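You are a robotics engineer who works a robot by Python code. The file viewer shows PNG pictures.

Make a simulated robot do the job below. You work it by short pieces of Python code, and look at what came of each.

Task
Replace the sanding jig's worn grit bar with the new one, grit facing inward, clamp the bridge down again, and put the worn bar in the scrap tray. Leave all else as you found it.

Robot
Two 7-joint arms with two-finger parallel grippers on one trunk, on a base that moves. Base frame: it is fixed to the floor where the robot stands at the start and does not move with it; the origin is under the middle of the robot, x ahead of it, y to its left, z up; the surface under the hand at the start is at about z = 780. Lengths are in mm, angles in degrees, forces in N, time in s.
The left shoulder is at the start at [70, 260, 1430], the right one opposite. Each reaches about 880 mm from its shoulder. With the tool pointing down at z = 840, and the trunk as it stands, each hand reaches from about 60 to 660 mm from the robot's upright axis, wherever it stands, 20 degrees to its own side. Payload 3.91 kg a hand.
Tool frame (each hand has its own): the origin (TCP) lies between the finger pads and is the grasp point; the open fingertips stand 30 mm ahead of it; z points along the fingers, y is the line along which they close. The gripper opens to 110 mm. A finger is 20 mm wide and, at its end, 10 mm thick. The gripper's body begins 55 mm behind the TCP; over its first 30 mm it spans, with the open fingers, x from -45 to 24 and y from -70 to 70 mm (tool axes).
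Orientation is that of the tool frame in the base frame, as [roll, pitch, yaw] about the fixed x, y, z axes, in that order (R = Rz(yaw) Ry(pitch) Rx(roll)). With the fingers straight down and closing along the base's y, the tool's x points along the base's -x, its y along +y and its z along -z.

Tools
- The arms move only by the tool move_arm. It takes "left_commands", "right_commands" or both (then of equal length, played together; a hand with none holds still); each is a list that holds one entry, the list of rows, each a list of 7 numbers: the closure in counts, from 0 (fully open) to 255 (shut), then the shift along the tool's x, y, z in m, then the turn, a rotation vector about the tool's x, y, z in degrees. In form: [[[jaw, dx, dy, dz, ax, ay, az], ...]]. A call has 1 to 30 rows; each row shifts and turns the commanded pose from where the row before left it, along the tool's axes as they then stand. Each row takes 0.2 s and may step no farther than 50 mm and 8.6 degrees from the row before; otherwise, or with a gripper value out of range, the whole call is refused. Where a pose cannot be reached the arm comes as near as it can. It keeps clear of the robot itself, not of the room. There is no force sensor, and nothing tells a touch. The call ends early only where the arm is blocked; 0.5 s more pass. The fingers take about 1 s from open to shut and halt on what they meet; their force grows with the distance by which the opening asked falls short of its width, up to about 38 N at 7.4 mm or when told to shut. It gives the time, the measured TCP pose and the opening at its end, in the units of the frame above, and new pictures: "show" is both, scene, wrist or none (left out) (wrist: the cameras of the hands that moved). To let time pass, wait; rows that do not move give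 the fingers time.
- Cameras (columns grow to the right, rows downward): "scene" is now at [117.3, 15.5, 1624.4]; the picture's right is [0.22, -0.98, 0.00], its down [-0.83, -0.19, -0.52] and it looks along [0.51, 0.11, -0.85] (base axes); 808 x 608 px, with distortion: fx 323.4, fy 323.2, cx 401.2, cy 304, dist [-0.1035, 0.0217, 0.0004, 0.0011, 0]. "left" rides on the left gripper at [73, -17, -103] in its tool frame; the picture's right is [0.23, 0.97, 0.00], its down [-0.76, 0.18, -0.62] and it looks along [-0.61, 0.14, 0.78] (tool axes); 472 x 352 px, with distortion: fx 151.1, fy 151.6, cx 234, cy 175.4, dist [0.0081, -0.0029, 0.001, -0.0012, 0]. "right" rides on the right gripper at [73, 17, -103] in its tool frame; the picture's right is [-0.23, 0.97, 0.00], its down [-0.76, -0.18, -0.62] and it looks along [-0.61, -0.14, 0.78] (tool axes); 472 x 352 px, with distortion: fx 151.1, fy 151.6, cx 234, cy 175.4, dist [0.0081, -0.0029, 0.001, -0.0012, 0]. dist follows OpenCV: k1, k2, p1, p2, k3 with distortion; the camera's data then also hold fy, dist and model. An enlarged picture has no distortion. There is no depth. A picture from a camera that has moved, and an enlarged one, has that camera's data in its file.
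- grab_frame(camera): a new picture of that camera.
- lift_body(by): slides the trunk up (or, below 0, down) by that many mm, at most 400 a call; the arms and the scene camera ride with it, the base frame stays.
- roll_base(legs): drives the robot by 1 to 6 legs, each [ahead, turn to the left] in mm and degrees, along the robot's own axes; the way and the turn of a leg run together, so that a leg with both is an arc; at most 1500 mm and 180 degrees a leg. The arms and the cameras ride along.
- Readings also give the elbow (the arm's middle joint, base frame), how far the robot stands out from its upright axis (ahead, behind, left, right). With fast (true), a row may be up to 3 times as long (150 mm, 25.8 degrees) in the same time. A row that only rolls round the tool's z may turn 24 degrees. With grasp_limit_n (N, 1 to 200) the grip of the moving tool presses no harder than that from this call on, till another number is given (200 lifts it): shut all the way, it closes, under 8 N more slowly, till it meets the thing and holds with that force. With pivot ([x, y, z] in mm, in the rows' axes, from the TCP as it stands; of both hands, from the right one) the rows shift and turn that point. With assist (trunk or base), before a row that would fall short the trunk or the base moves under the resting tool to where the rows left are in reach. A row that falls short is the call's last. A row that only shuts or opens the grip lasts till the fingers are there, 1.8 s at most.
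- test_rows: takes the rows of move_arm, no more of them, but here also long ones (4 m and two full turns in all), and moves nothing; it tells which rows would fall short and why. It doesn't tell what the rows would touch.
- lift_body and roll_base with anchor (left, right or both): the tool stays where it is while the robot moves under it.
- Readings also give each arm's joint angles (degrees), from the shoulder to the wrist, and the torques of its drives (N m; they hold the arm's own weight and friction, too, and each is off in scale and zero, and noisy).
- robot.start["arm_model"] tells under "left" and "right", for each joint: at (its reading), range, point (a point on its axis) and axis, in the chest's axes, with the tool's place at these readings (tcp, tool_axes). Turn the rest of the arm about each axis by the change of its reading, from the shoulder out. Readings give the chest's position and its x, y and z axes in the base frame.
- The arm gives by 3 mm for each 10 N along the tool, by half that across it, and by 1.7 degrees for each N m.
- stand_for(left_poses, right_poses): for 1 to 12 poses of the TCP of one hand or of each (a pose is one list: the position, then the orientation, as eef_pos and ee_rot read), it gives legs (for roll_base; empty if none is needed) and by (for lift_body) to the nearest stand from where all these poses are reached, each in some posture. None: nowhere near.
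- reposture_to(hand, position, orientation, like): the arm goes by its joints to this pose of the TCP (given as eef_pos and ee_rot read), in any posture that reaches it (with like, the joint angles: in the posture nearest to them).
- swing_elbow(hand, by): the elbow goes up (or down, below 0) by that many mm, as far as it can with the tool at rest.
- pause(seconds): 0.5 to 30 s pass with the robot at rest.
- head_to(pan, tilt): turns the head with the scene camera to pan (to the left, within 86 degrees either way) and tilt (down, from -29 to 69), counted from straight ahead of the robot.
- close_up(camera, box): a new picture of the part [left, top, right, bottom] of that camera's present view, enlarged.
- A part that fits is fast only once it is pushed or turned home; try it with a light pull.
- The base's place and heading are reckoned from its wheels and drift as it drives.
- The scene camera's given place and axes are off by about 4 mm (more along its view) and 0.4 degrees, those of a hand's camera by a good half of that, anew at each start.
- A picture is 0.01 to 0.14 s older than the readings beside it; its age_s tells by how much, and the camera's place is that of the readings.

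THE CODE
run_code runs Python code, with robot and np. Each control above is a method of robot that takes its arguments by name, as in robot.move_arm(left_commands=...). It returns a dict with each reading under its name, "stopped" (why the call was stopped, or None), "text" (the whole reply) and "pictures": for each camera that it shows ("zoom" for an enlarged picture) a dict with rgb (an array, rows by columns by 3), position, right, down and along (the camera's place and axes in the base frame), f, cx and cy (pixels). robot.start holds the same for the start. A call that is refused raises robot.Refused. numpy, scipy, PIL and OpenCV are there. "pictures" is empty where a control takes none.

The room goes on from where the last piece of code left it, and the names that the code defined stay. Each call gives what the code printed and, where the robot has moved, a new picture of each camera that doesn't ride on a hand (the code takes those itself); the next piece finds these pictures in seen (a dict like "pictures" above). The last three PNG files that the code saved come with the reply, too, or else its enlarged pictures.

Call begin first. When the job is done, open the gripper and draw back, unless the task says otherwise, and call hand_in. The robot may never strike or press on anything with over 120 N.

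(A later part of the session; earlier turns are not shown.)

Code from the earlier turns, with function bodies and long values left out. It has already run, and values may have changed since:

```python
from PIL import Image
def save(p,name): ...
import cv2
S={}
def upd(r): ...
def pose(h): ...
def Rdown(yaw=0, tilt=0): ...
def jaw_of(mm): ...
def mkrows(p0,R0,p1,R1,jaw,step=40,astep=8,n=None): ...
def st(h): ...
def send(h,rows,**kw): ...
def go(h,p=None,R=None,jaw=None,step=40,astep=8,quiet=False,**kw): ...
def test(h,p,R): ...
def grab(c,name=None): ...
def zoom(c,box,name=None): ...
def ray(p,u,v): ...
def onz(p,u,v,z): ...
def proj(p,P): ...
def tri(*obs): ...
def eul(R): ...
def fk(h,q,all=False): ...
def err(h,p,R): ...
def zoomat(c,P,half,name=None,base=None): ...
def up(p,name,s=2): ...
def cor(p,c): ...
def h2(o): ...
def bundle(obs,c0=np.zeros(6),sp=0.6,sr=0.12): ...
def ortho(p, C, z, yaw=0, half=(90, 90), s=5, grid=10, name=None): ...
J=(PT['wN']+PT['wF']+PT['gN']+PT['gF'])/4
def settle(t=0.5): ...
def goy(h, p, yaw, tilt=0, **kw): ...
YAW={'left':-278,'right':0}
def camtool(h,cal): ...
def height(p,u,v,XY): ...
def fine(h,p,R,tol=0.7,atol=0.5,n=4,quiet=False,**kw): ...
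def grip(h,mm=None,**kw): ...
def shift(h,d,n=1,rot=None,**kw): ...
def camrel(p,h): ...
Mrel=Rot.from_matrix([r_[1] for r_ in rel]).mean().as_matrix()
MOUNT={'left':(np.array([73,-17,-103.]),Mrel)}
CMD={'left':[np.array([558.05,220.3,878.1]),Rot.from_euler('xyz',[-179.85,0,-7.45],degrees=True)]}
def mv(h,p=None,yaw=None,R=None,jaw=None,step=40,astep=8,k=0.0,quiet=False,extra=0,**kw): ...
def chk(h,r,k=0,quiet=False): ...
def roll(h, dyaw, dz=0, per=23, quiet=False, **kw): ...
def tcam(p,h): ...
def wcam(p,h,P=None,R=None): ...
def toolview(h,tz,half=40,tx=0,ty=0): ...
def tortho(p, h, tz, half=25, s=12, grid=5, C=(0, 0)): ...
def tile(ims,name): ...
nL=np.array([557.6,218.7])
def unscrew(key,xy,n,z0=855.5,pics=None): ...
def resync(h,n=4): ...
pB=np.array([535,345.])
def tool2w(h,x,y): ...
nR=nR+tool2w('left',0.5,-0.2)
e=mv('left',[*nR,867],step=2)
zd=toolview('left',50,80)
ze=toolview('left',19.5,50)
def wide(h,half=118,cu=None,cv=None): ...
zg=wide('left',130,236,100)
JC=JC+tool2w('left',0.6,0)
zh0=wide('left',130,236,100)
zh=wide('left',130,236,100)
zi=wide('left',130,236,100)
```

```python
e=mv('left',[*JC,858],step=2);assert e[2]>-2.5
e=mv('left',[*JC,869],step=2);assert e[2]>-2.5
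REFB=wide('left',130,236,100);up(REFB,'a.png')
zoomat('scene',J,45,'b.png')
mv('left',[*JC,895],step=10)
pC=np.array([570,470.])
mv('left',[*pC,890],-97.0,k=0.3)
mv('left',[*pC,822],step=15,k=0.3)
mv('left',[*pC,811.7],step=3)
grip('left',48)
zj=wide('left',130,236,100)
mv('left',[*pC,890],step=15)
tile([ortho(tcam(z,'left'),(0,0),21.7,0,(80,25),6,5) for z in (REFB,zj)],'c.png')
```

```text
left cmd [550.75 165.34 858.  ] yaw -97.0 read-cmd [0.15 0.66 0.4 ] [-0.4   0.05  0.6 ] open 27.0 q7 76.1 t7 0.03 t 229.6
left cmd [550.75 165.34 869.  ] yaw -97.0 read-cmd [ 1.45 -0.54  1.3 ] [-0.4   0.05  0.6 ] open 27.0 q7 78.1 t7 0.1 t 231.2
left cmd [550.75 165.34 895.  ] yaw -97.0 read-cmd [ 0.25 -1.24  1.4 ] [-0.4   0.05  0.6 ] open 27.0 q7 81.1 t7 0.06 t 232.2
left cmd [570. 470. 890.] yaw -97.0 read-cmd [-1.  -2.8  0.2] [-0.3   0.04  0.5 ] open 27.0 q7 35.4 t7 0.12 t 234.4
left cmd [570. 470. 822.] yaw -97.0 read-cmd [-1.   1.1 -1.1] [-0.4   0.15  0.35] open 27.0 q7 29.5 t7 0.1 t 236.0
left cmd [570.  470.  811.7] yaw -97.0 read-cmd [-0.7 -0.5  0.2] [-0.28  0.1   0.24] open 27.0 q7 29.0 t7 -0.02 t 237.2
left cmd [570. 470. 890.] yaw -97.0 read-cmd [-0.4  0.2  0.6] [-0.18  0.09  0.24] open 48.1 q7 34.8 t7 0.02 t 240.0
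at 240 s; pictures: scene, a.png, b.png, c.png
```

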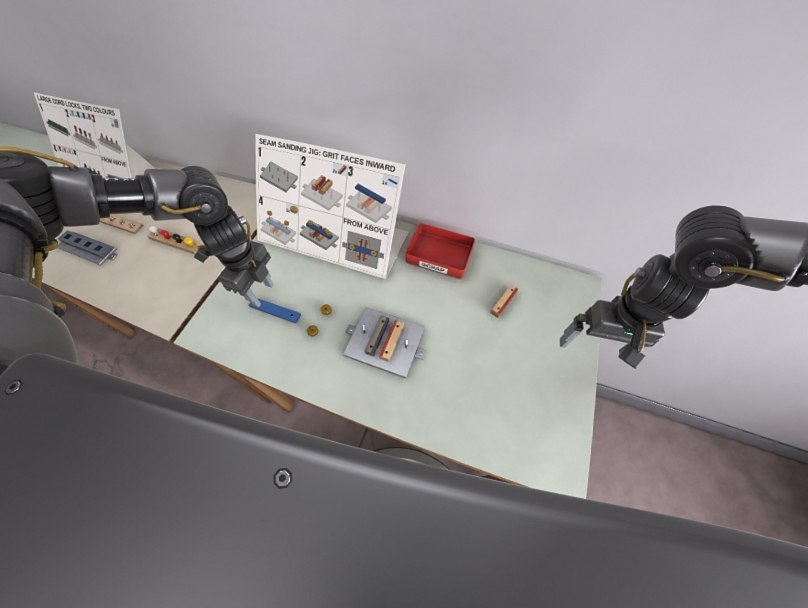

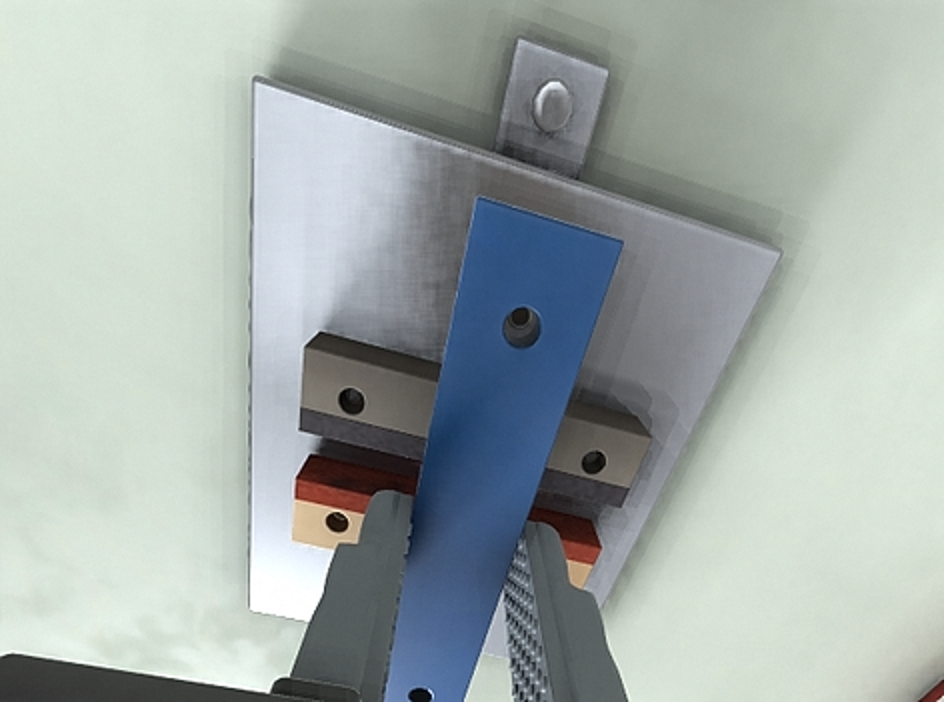

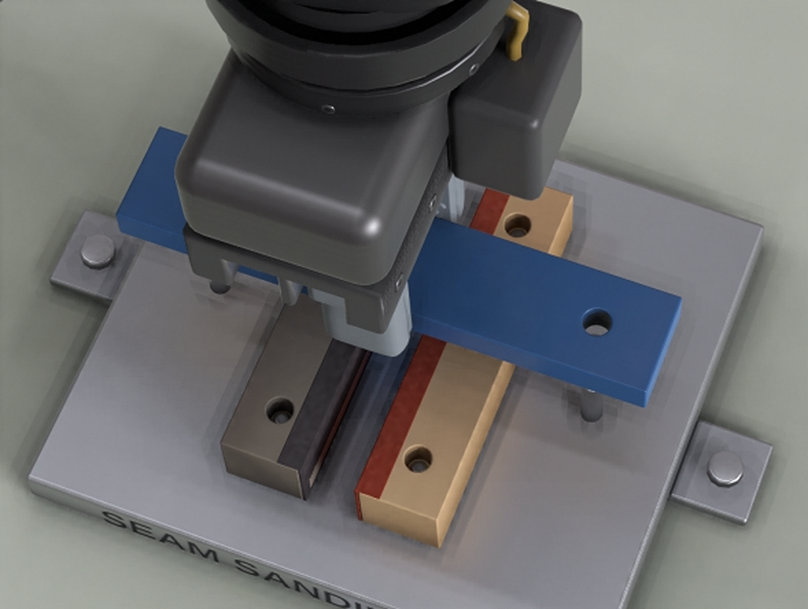

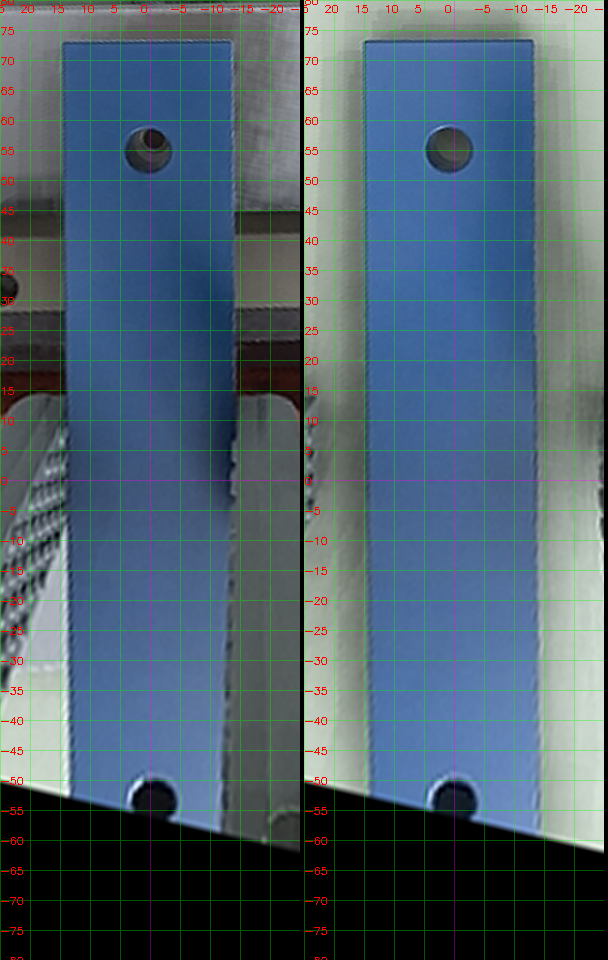

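```python
WC=JC+[2.3,19.4]
mv('left',[*WC,890],-97.3,jaw=0,k=0.3)
mv('left',[*WC,850],step=12)
resync('left',4)
mv('left',[*WC,850],step=12)
zk=wide('left',130,236,130);up(zk,'a.png')
Image.fromarray(ortho(tcam(zk,'left'),(0,0),38,0,(45,65),7,5)).save('b.png')
```

```text
left cmd [553.05 184.74 890.  ] yaw -97.3 read-cmd [-1.05  0.36  0.9 ] [0.11 0.09 0.3 ] open 109.7 q7 77.5 t7 0.03 t 242.1
left cmd [553.05 184.74 850.  ] yaw -97.3 read-cmd [0.85 0.86 1.6 ] [ 0.08  0.06 -0.09] open 109.7 q7 72.6 t7 0.04 t 243.2
resync [0.52 1.03 0.93] [-0.07  0.1   0.11] sd [0.48 0.53 0.33]
left cmd [553.05 184.74 850.  ] yaw -97.3 read-cmd [ 0.85 -0.14 -1.4 ] [ 0.03 -0.13 -0.1 ] open 109.7 q7 72.5 t7 0.09 t 245.6
at 246 s; pictures: scene, a.png, b.png
```

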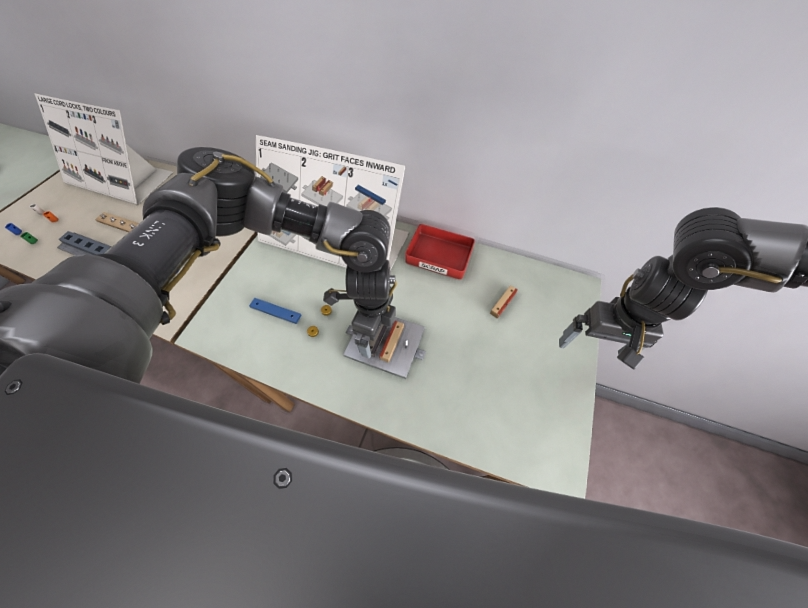

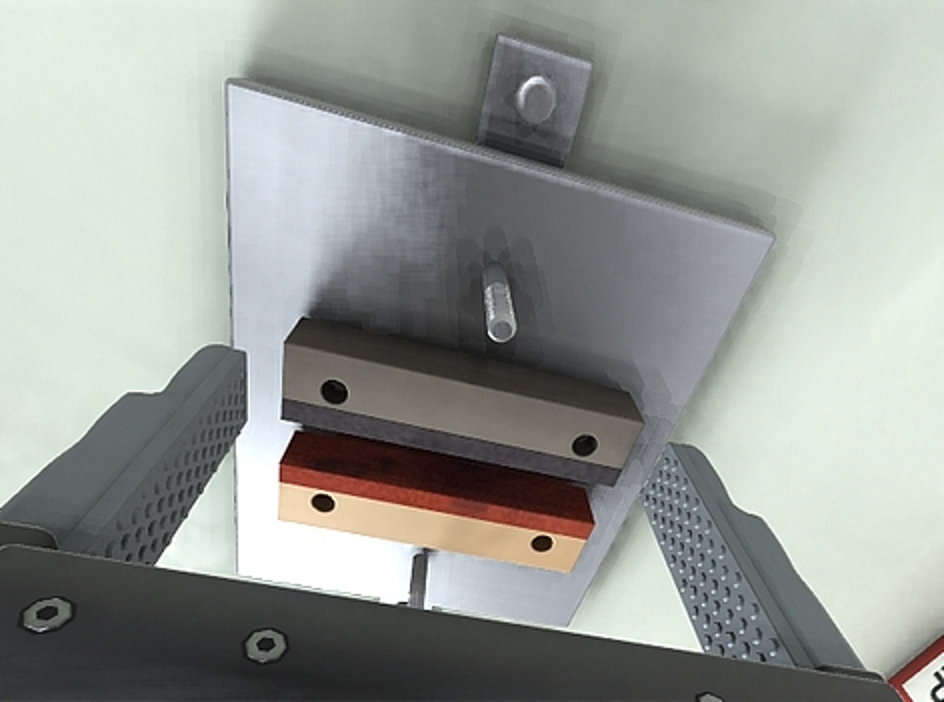

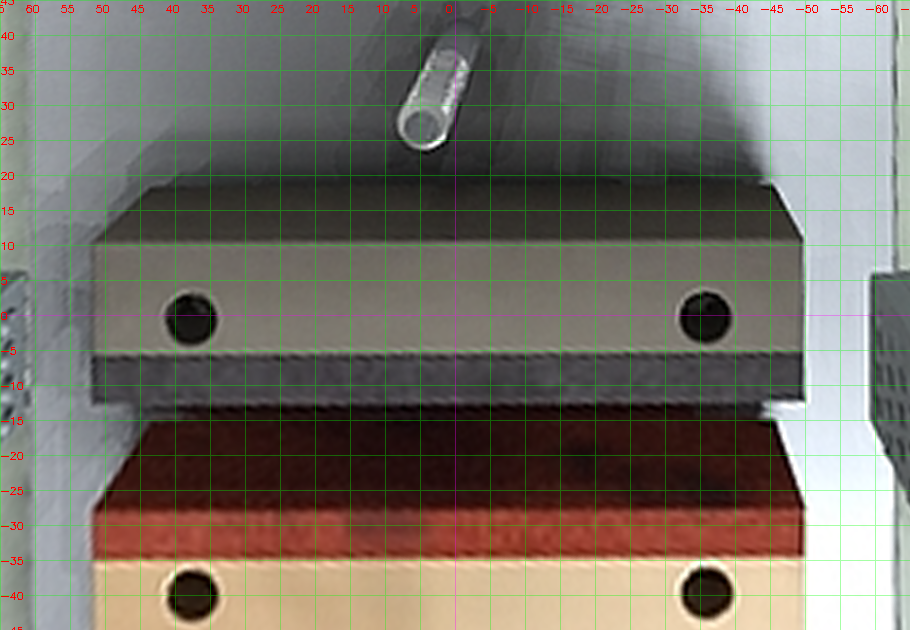

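```python
WC=WC+tool2w('left',-0.4,0.6)
mv('left',[*WC,827.5],-97.1,step=5)
zl0=wide('left',130,236,130)
print(grip('left'))
zl=wide('left',130,236,130);print(S['left_joint torques'])
mv('left',[*WC,833],step=2);print(S['left_joint torques'])
zm=wide('left',130,236,130);up(zm,'a.png')
Image.fromarray(np.vstack([ortho(tcam(z,'left'),(0,0),15.5,0,(22,65),7,5) for z in (zl0,zl,zm)])).save('b.png')
```

```text
left cmd [553.6  184.27 827.5 ] yaw -97.1 read-cmd [ 0.5   0.73 -2.5 ] [ 0.01  0.1  -0.  ] open 109.7 q7 69.5 t7 0.08 t 247.0
99.2
[19.83, -1.12, 7.2, 0.39, -0.13, 0.46, 0.07]
left cmd [553.6  184.27 833.  ] yaw -97.1 read-cmd [-0.8  -0.77 -1.2 ] [ 0.09 -0.11 -0.1 ] open 99.2 q7 70.3 t7 0.09 t 249.1
[20.82, -0.03, 8.05, 0.5, -0.25, 0.54, 0.09]
at 249 s; pictures: scene, a.png, b.png
```

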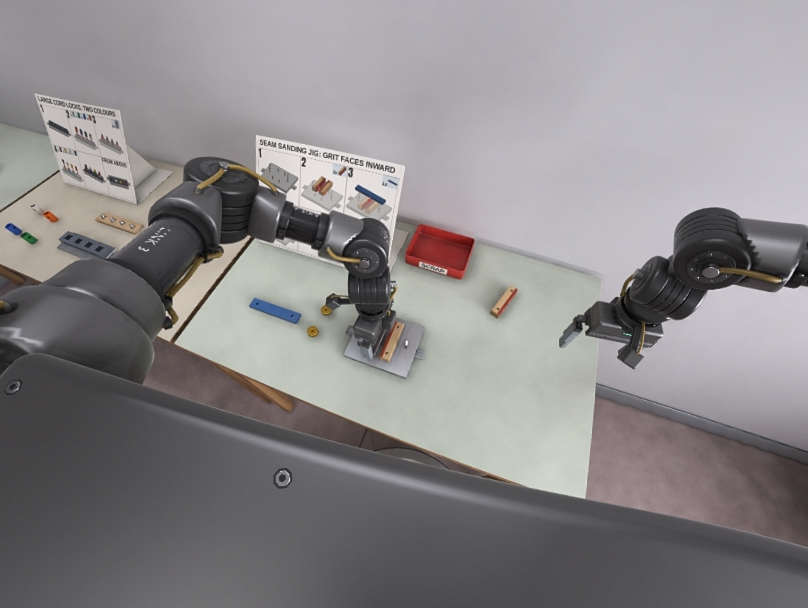

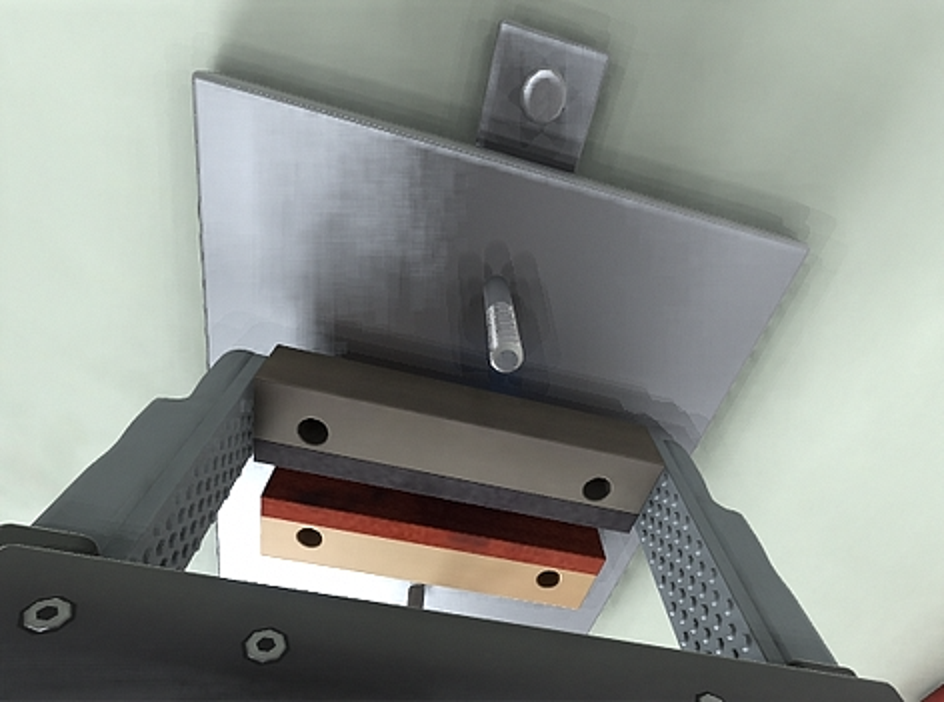

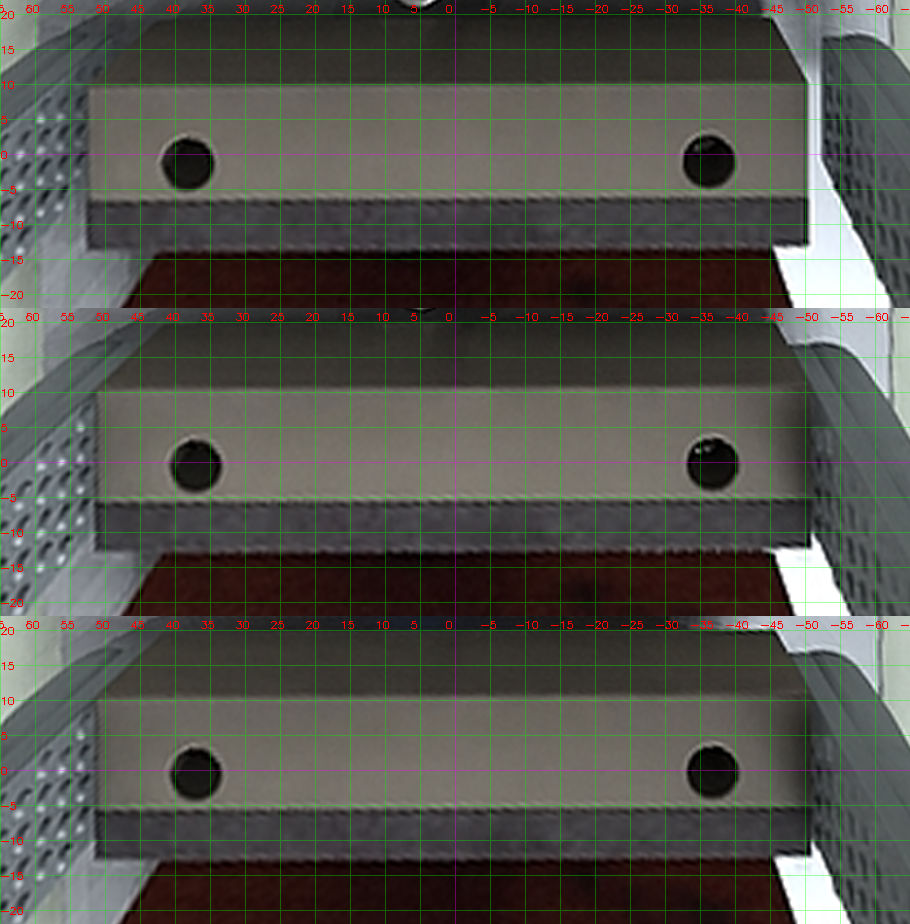

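```python
e=mv('left',[*WC,847],step=2);assert e[2]>-3
REFW=wide('left',130,236,130);up(REFW,'a.png')
mv('left',[*WC,890],step=10)
zn=wide('left',100,236,110);up(zn,'b.png');ZN_POSE=[CMD['left'][0].copy(),CMD['left'][1]]
pD=np.array([470,425.])
mv('left',[*pD,890],-187.3,k=0.3)
mv('left',[*pD,826],step=15,k=0.3)
mv('left',[*pD,815.4],step=3)
grip('left',110)
mv('left',[*pD,900],step=15)
zoomat('scene',J,45,'c.png');
```

```text
left cmd [553.6  184.27 847.  ] yaw -97.1 read-cmd [-0.7  -1.87 -0.7 ] [ 0.1  -0.01 -0.1 ] open 99.2 q7 72.0 t7 0.11 t 251.0
left cmd [553.6  184.27 890.  ] yaw -97.1 read-cmd [ 0.7  -2.67 -0.5 ] [ 0.1  -0.01 -0.1 ] open 99.2 q7 78.1 t7 0.01 t 252.3
left cmd [470. 425. 890.] yaw -187.3 read-cmd [-1.1 -2.8 -1.7] [ 0.19 -0.13 -0.3 ] open 99.2 q7 -40.5 t7 0.13 t 255.3
left cmd [470. 425. 826.] yaw -187.3 read-cmd [-0.5  0.2 -1.7] [ 0.04  0.02 -0.11] open 99.2 q7 -47.2 t7 0.04 t 256.7
left cmd [470.  425.  815.4] yaw -187.3 read-cmd [ 1.   0.1 -2.4] [ 0.13  0.   -0.08] open 99.2 q7 -48.3 t7 0.05 t 257.9
left cmd [470. 425. 900.] yaw -187.3 read-cmd [ 0.4  2.2 -0.9] [ 0.12 -0.09 -0.08] open 110.3 q7 -39.6 t7 0.08 t 260.3
at 260 s; pictures: scene, a.png, b.png, c.png
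```

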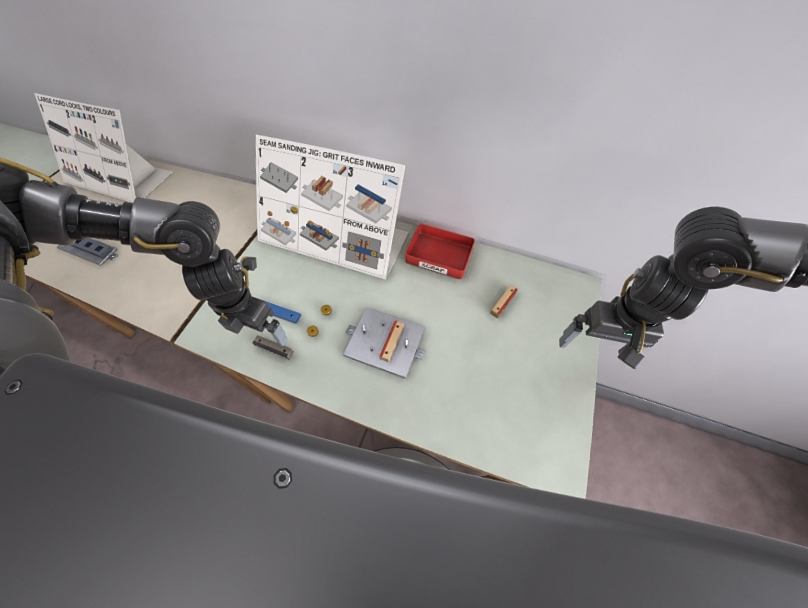

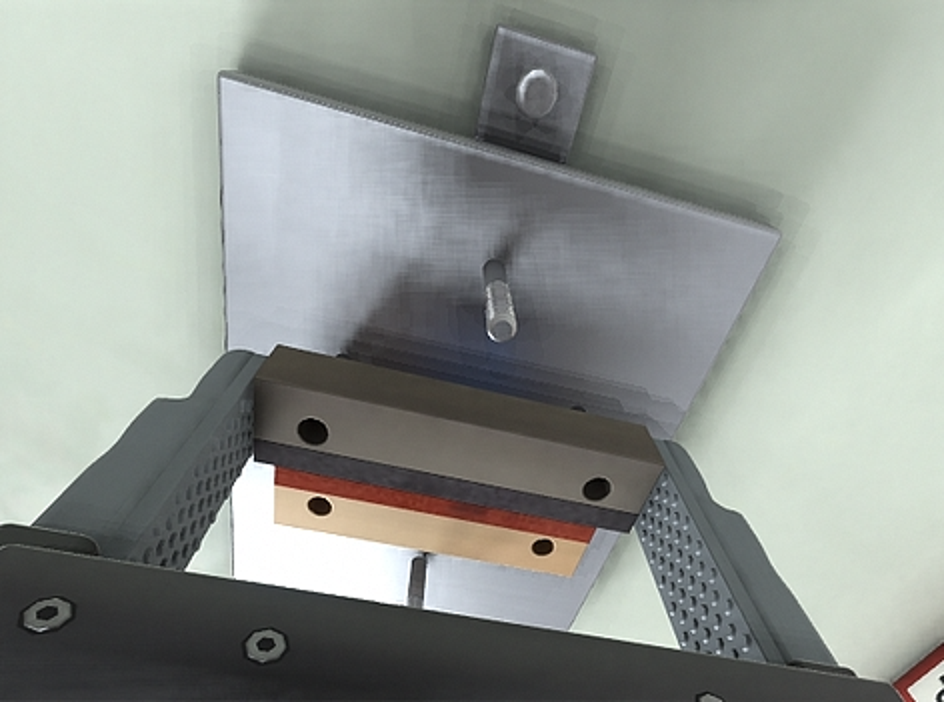

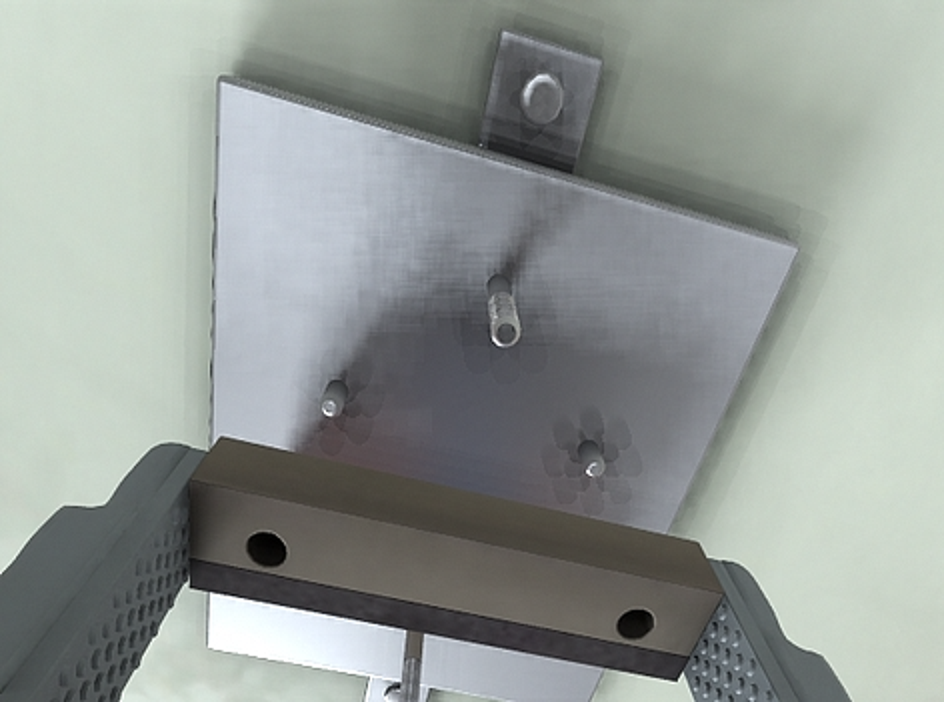

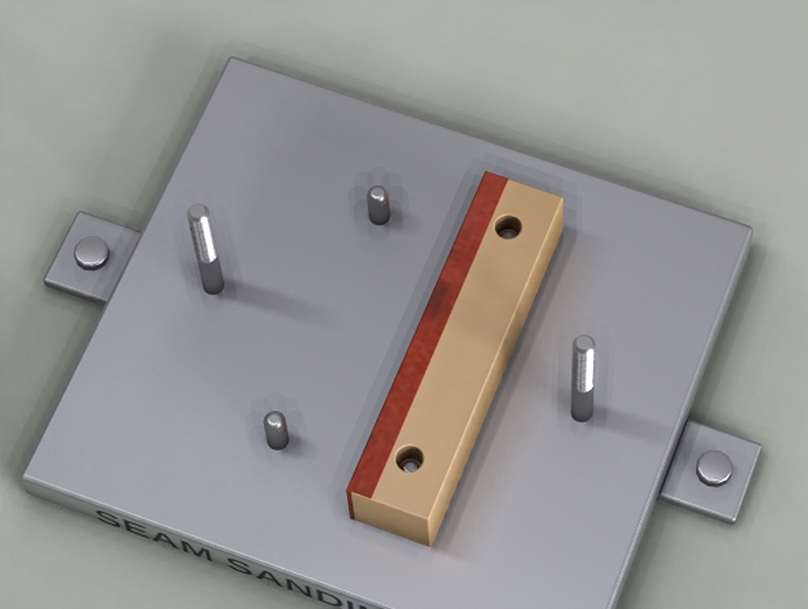

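```python
zs=zoomat('scene',[727,-106,800],35,'a.png')
print(proj(zs,[760,-122,800]),proj(zs,[694,-90,800]))
test('left',[560,10,815],Rdown(-97.3))
Mr=Mrel.copy();Mr[1,:]*=-1;Mr[:,0]*=-1
MOUNT['right']=(np.array([73,17,-103.]),Mr);print(Mr,camrel(grab('right'),'right'))
upd(robot.pause(seconds=0.5))
CMD['right']=list(pose('right'));YAW['right']=0
mv('right',[640,-180,960],100)
mv('right',[727,-106,880],154,jaw=jaw_of(60),k=0.3)
resync('right',4)
mv('right',[727,-106,880],154)
zr=wide('right',100,236,120);up(zr,'b.png')
Image.fromarray(ortho(tcam(zr,'right'),(0,0),80,0,(70,40),6,5)).save('c.png')
```

```text
[485.62 204.8 ] [328.1  414.63]
every row is in reach
[[-0.23 -0.76 -0.61]
 [ 0.97 -0.18 -0.14]
 [ 0.   -0.62  0.78]] (array([  73.75,   15.8 , -103.82]), array([[-0.23, -0.76, -0.61],
       [ 0.97, -0.18, -0.14],
       [ 0.  , -0.62,  0.78]]))
right cmd [ 640. -180.  960.] yaw 100 read-cmd [ 0.5 -2.3  0.7] [-0.13  0.18 -0.1 ] open 109.9 q7 60.8 t7 0.02 t 263.8
right cmd [ 727. -106.  880.] yaw 154 read-cmd [ 0.3 -3.1 -0.2] [ 0.   0.  -0.1] open 60.4 q7 -3.8 t7 0.0 t 265.8
resync [ 0.03 -1.75 -1.34] [-0.02  0.01 -0.19] sd [0.76 0.49 0.93]
right cmd [ 727. -106.  880.] yaw 154 read-cmd [ 1.2  1.1 -0.7] [-0.09  0.04 -0.3 ] open 60.4 q7 -3.5 t7 -0.02 t 268.4
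at 268 s; pictures: scene, a.png, b.png, c.png
```

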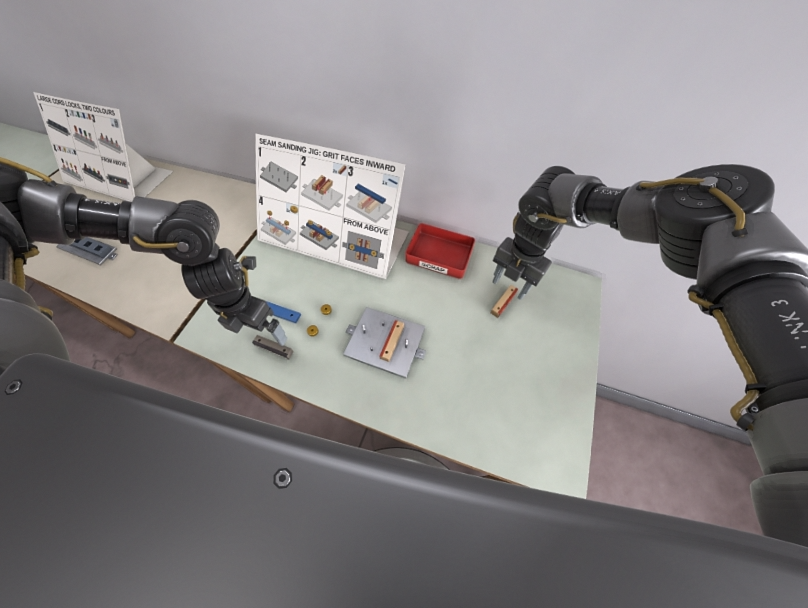

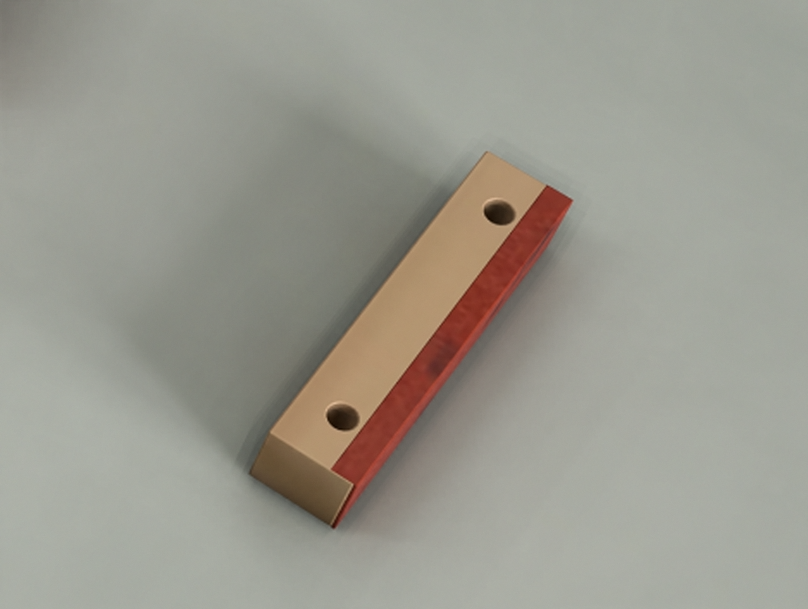

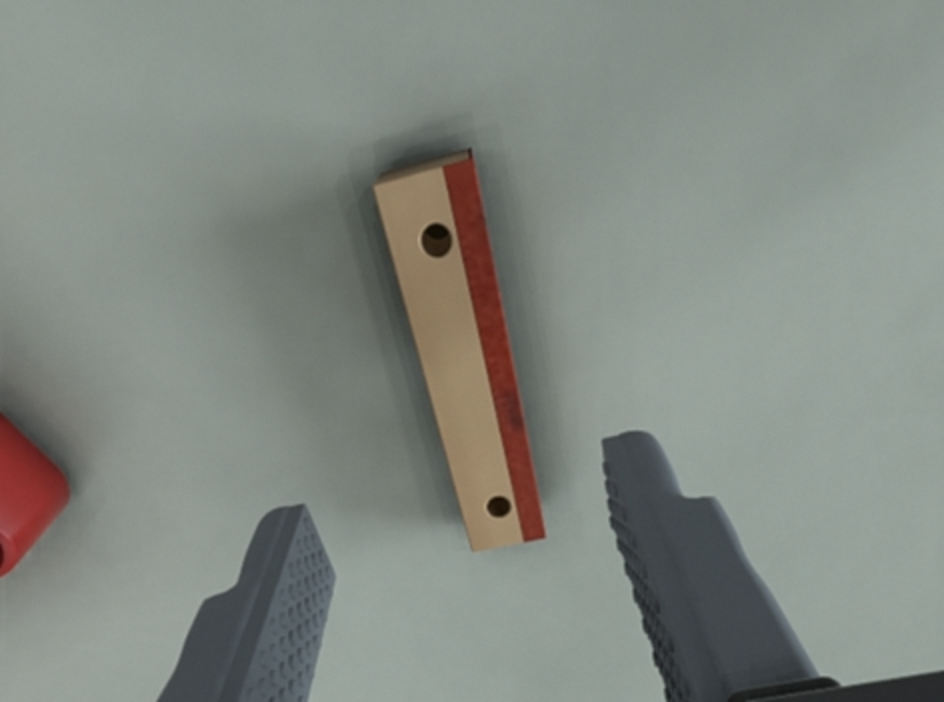

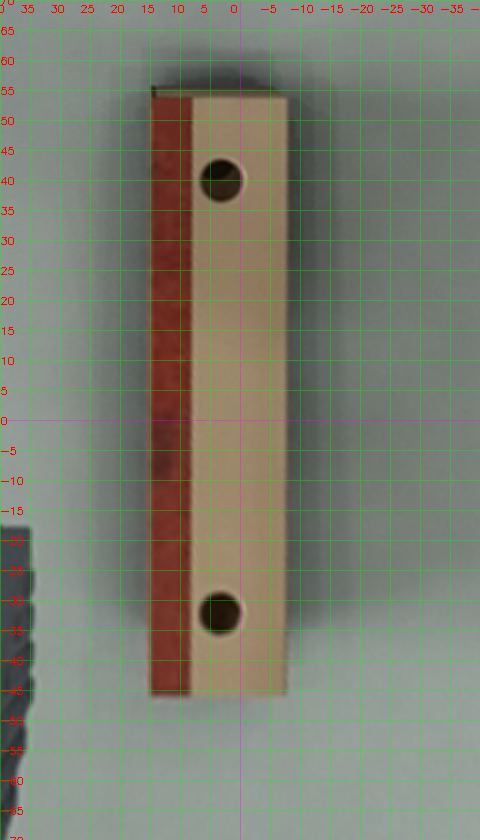

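```python
NB=np.array([727,-106.])+tool2w('right',3.3,3.2)
mv('right',[*NB,840],step=12)
mv('right',[*NB,816],step=6)
print(grip('right'))
mv('right',[*NB,870],step=10)
zr=wide('right',110,236,120);up(zr,'a.png')
pE=np.array([560,5.])
mv('right',[*pE,870],172.7,k=0.3)
mv('right',[*pE,826],step=12,k=0.3)
mv('right',[*pE,815.7],step=3)
grip('right',60)
mv('right',[*pE,900],step=15)
mv('right',[580,-280,980],120)
```

```text
right cmd [ 728.56 -110.32  840.  ] yaw 154 read-cmd [-0.56  1.42 -0.6 ] [ 0.04  0.09 -0.3 ] open 60.4 q7 -8.2 t7 -0.01 t 269.6
right cmd [ 728.56 -110.32  816.  ] yaw 154 read-cmd [0.24 1.42 1.  ] [ 0.  -0.  -0.3] open 60.4 q7 -9.7 t7 -0.01 t 270.8
21.9
right cmd [ 728.56 -110.32  870.  ] yaw 154 read-cmd [ 0.24  2.62 -0.2 ] [-0.04 -0.09  0.2 ] open 21.9 q7 -7.2 t7 -0.08 t 273.4
right cmd [560.   5. 870.] yaw 172.7 read-cmd [-0.1  0.1 -2.6] [-0.48  0.16 -0.2 ] open 21.9 q7 9.3 t7 -0.08 t 275.1
right cmd [560.   5. 826.] yaw 172.7 read-cmd [ 0.4  0.5 -1.3] [-0.34  0.11 -0.14] open 21.9 q7 5.2 t7 -0.04 t 276.3
right cmd [560.    5.  815.7] yaw 172.7 read-cmd [-0.7  2.3  1.2] [-0.25 -0.02 -0.1 ] open 21.9 q7 4.4 t7 -0.08 t 277.4
right cmd [560.   5. 900.] yaw 172.7 read-cmd [ 0.5  0.6 -0.3] [-0.24  0.08 -0.1 ] open 59.8 q7 11.2 t7 -0.01 t 280.0
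right cmd [ 580. -280.  980.] yaw 120 read-cmd [-0.4 -0.6  0.3] [ 0.  -0.   0.1] open 59.8 q7 35.1 t7 0.01 t 282.1
at 282 s; pictures: scene, a.png
```

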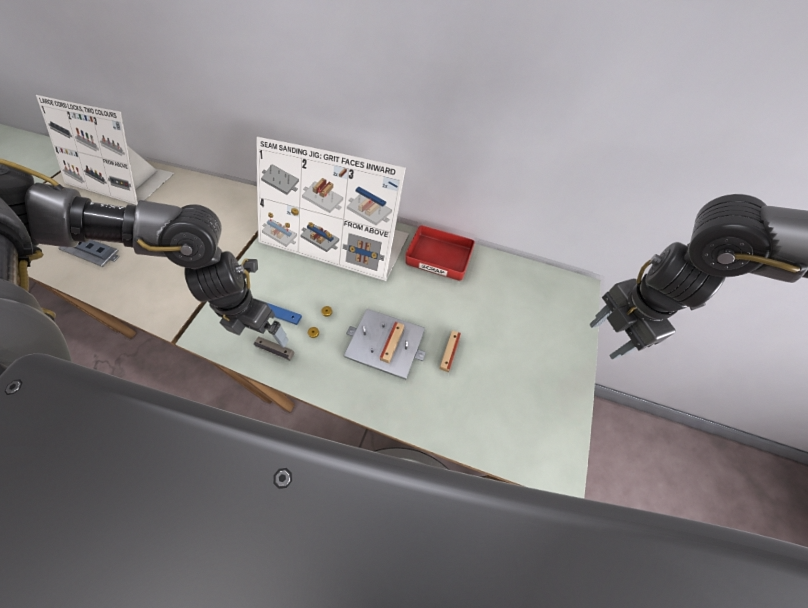

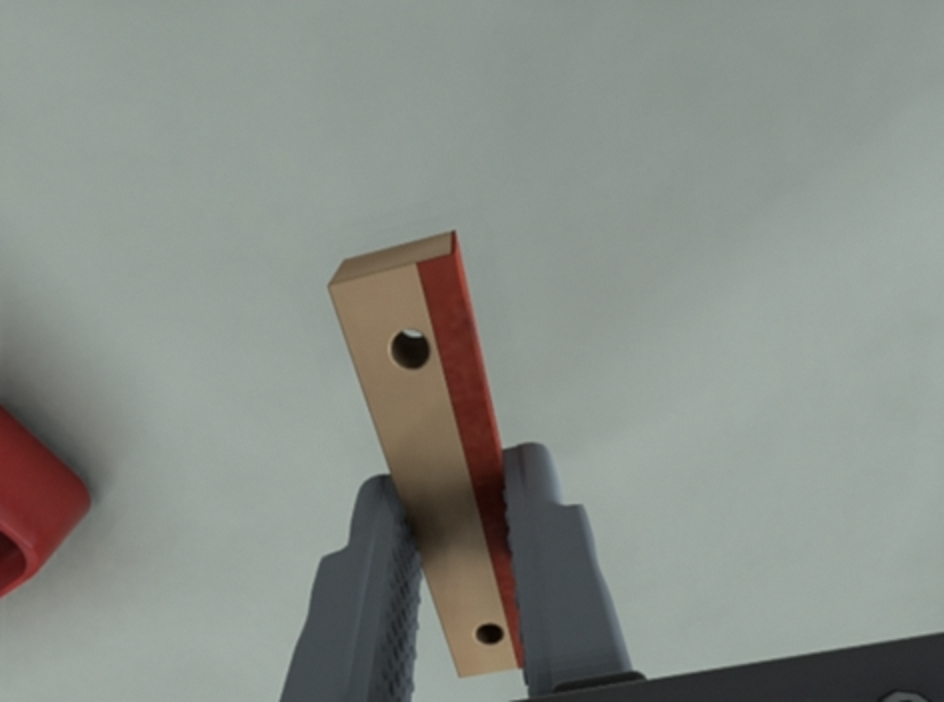

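```python
mv('left',[540,250,900],-97.3,k=0.3)
mv('left',[*pE,890],-97.3,k=0.3)
mv('left',[*pE,838],step=12)
resync('left',4)
mv('left',[*pE,838],step=12)
zk2=wide('left',130,236,130);up(zk2,'a.png');print(S['left_joint angles'])
Image.fromarray(ortho(tcam(zk2,'left'),(0,0),38,0,(25,65),7,5)).save('b.png')
```

```text
left cmd [540. 250. 900.] yaw -97.3 read-cmd [1.  1.6 1.8] [ 0.14  0.28 -0.3 ] open 110.3 q7 73.1 t7 0.04 t 284.9
left cmd [560.   5. 890.] yaw -97.3 read-cmd [-2.   0.1 -3. ] [ 0.09 -0.11 -0.  ] open 110.3 q7 84.0 t7 0.11 t 286.9
left cmd [560.   5. 838.] yaw -97.3 read-cmd [ 1.6 -0.1 -0.6] [ 0.06 -0.08 -0.  ] open 110.3 q7 78.4 t7 0.12 t 288.3
resync [0.33 0.18 1.82] [ 0.05 -0.15 -0.  ] sd [0.51 0.33 0.54]
left cmd [560.   5. 838.] yaw -97.3 read-cmd [-0.1  0.8 -1.9] [0.01 0.07 0.  ] open 110.3 q7 78.5 t7 0.06 t 291.0
[75.4, -8.9, -114.6, 75.7, -65.1, -8.8, 78.5]
at 291 s; pictures: scene, a.png, b.png
```

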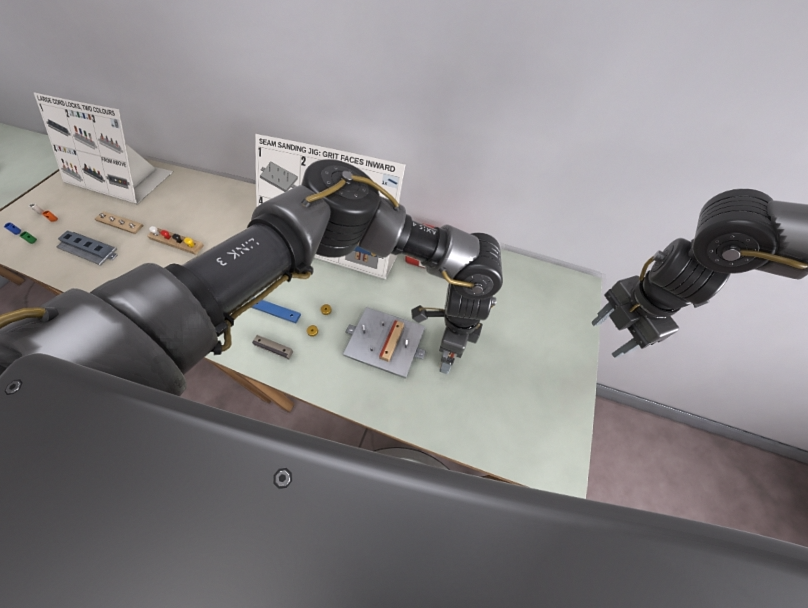

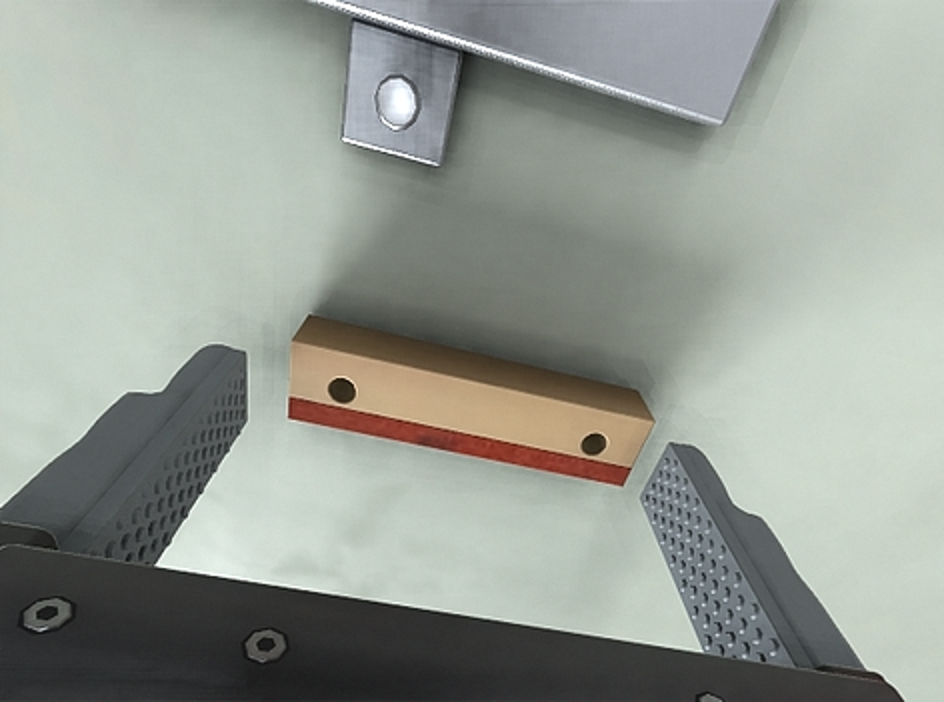

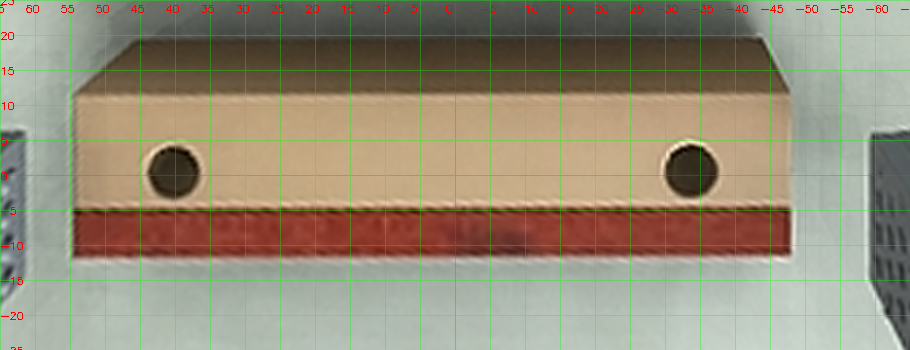

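```python
pE2=pE+tool2w('left',0.7,3.0)
mv('left',[*pE2,836],step=5)
mv('left',[*pE2,816],step=5)
print(grip('left'))
mv('left',[*pE2,830],step=5)
mv('left',[*pE2,890],step=15)
mv('left',[*WC,890],-97.1,k=0.3)
mv('left',[*WC,860],step=10)
resync('left',4)
mv('left',[*WC,860],step=10)
zo=wide('left',130,236,130);up(zo,'a.png')
Image.fromarray(np.vstack([ortho(tcam(z,'left'),(0,0),15.5,0,(22,65),7,5) for z in (REFW,zo)])).save('b.png')
```

```text
left cmd [563.06   5.31 836.  ] yaw -97.3 read-cmd [ 1.14  1.69 -1.1 ] [0.01 0.07 0.  ] open 110.3 q7 77.8 t7 0.02 t 291.6
left cmd [563.06   5.31 816.  ] yaw -97.3 read-cmd [-0.66  0.69 -0.2 ] [ 0.01  0.07 -0.1 ] open 110.3 q7 75.7 t7 0.02 t 292.9
99.6
left cmd [563.06   5.31 830.  ] yaw -97.3 read-cmd [-0.36  0.39 -0.7 ] [ 0.01  0.07 -0.1 ] open 99.6 q7 77.5 t7 0.13 t 295.0
left cmd [563.06   5.31 890.  ] yaw -97.3 read-cmd [ 1.74  0.79 -2.1 ] [ 0.11  0.06 -0.1 ] open 99.6 q7 82.4 t7 0.09 t 296.3
left cmd [553.6  184.27 890.  ] yaw -97.1 read-cmd [ 2.4   1.33 -5.  ] [ 0.14  0.29 -0.1 ] open 99.6 q7 77.0 t7 0.11 t 298.5
left cmd [553.6  184.27 860.  ] yaw -97.1 read-cmd [-0.4   0.53 -0.6 ] [ 0.1   0.2  -0.07] open 99.6 q7 74.4 t7 0.07 t 300.0
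resync [0.05 0.55 0.2 ] [ 0.1   0.2  -0.04] sd [0.11 0.78 0.52]
left cmd [553.6  184.27 860.  ] yaw -97.1 read-cmd [-0.1  -0.67  0.3 ] [0.   0.   0.08] open 99.6 q7 74.7 t7 0.07 t 302.1
at 302 s; pictures: scene, a.png, b.png
```

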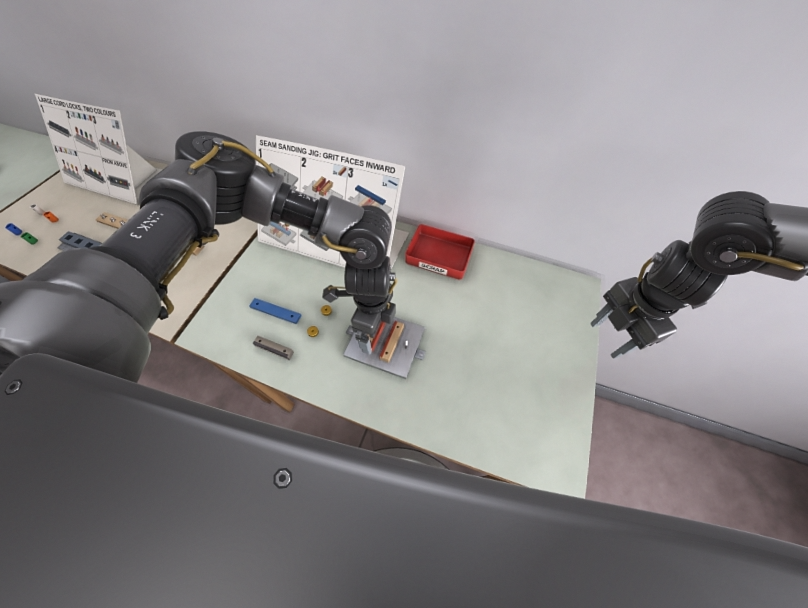

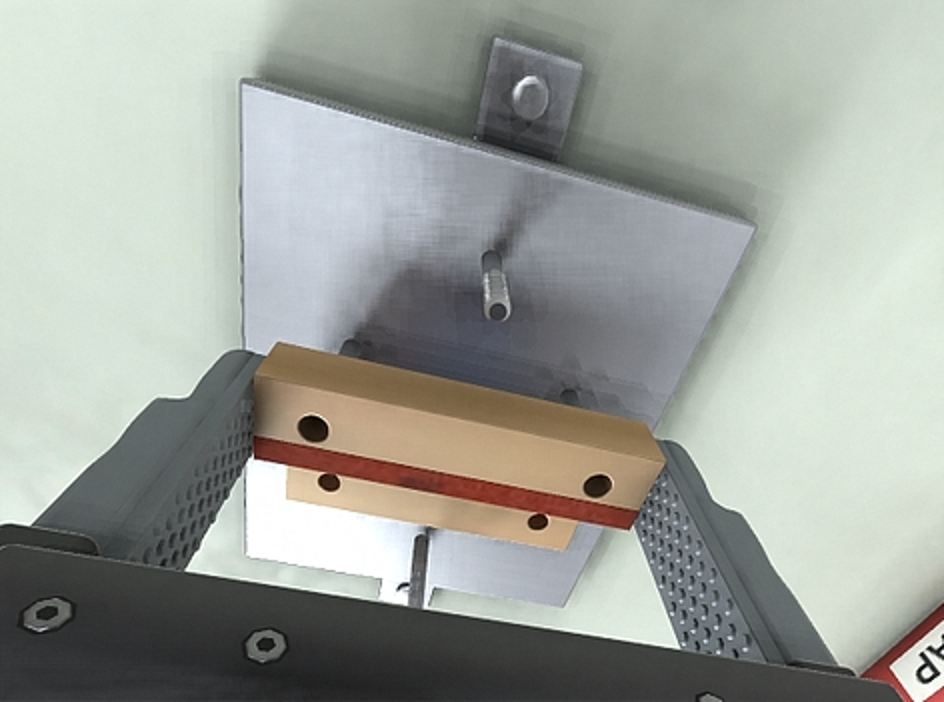

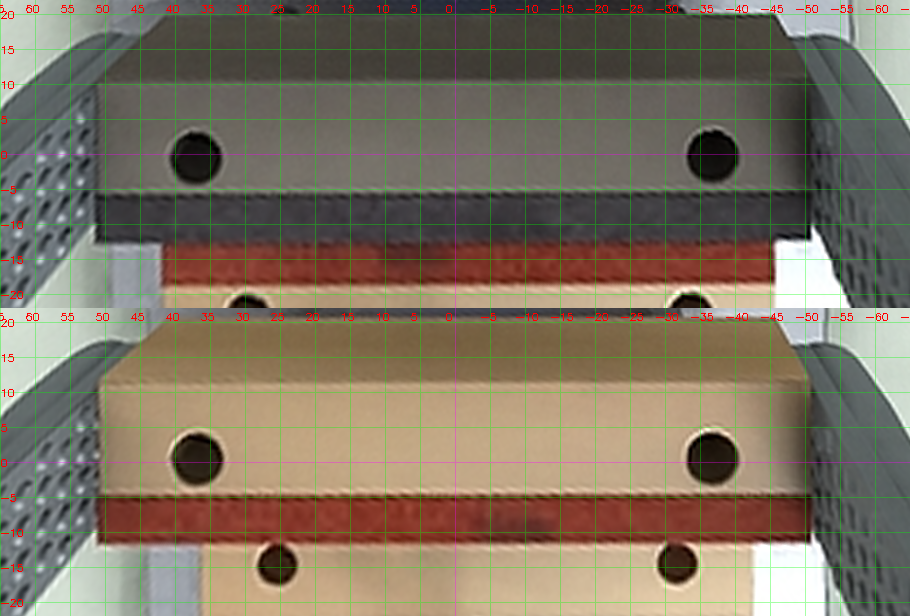

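```python
def overlay(pa,pb,h,tz,C,half,s,name,grid=0):
    A=ortho(tcam(pa,h),C,tz,0,half,s,0);B=ortho(tcam(pb,h),C,tz,0,half,s,0)
    ga=cv2.cvtColor(A,cv2.COLOR_RGB2GRAY);gb=cv2.cvtColor(B,cv2.COLOR_RGB2GRAY)
    Image.fromarray(np.dstack([ga,gb,gb])).save(name)
def edges(p,h,tz,C,half,s):
    A=ortho(tcam(p,h),C,tz,0,half,s,0).astype('f4')
    A=cv2.GaussianBlur(A,(0,0),1.2)
    return np.sqrt((cv2.Sobel(A,cv2.CV_32F,1,0)**2+cv2.Sobel(A,cv2.CV_32F,0,1)**2).sum(2))
def offs(pa,pb,h,tz,C,half=(8,8),s=8,m=5):
    # tool-frame shift (x,y) of the patch around C from pa to pb
    T=edges(pa,h,tz,C,half,s);I=edges(pb,h,tz,C,(half[0]+m,half[1]+m),s)
    M=cv2.matchTemplate(I,T,cv2.TM_CCOEFF_NORMED);y,x=np.unravel_index(M.argmax(),M.shape)
    return np.array([m-y/s,m-x/s]),round(float(M.max()),2)
def tpt(p,h,u,v,tz): return onz(tcam(p,h),(u-.5)/2,(v-.5)/2,tz)
def compare(ref,cur,feats):
    # feats: (u,v in the doubled picture, tool z); returns the motion of the scene in the tool frame
    A=[];b=[]
    for u,v,tz in feats:
        P=tpt(ref,'left',u,v,tz);d,q=offs(ref,cur,'left',tz,P[:2]);print('  ',P,d,q)
        if q<0.5: continue
        o=tcam(ref,'left')['position'];k=(P[:2]-o[:2])/(tz-o[2])
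        A+=[[1,0,-k[0],-P[1]],[0,1,-k[1],P[0]]];b+=list(d)
    x=np.linalg.lstsq(np.array(A),np.array(b),rcond=None)[0]
    print('scene shift in tool frame',x[:3],'rot deg',np.degrees(x[3]),'res',np.array(A)@x-b)
    return x
mv('left',[*WC,847],step=5)
zp=wide('left',130,236,130)
FW=[(221,73,55),(778,233,55),(537,92,61),(502,330,11),(319,506,35),(542,547,35)]
x=compare(REFW,zp,FW)
overlay(REFW,zp,'left',55,(10,0),(80,85),5,'a.png')
zoomat('scene',J,45,'b.png');
```

```text
left cmd [553.6  184.27 847.  ] yaw -97.1 read-cmd [-0.3  -0.87 -0.2 ] [ 0.    0.   -0.03] open 99.6 q7 73.9 t7 0.05 t 303.2
   [ 62.4  -69.16  55.  ] [-0.88  0.25] 0.96
   [61.86 70.19 55.  ] [-0.62 -0.62] 0.88
   [75.31  1.11 61.  ] [-0.88 -0.25] 0.94
   [35.78  0.89 11.  ] [-0.5  -0.25] 0.93
   [-38.87 -36.55  35.  ] [0.   0.12] 0.98
   [-39.19  37.07  35.  ] [ 0.   -0.38] 0.97
scene shift in tool frame [-0.83 -0.04  1.01] rot deg -0.06660086550272165 res [ 0.03 -0.02 -0.05 -0.04  0.03  0.02  0.    0.02 -0.05  0.03  0.04 -0.01]
at 303 s; pictures: scene, a.png, b.png
```

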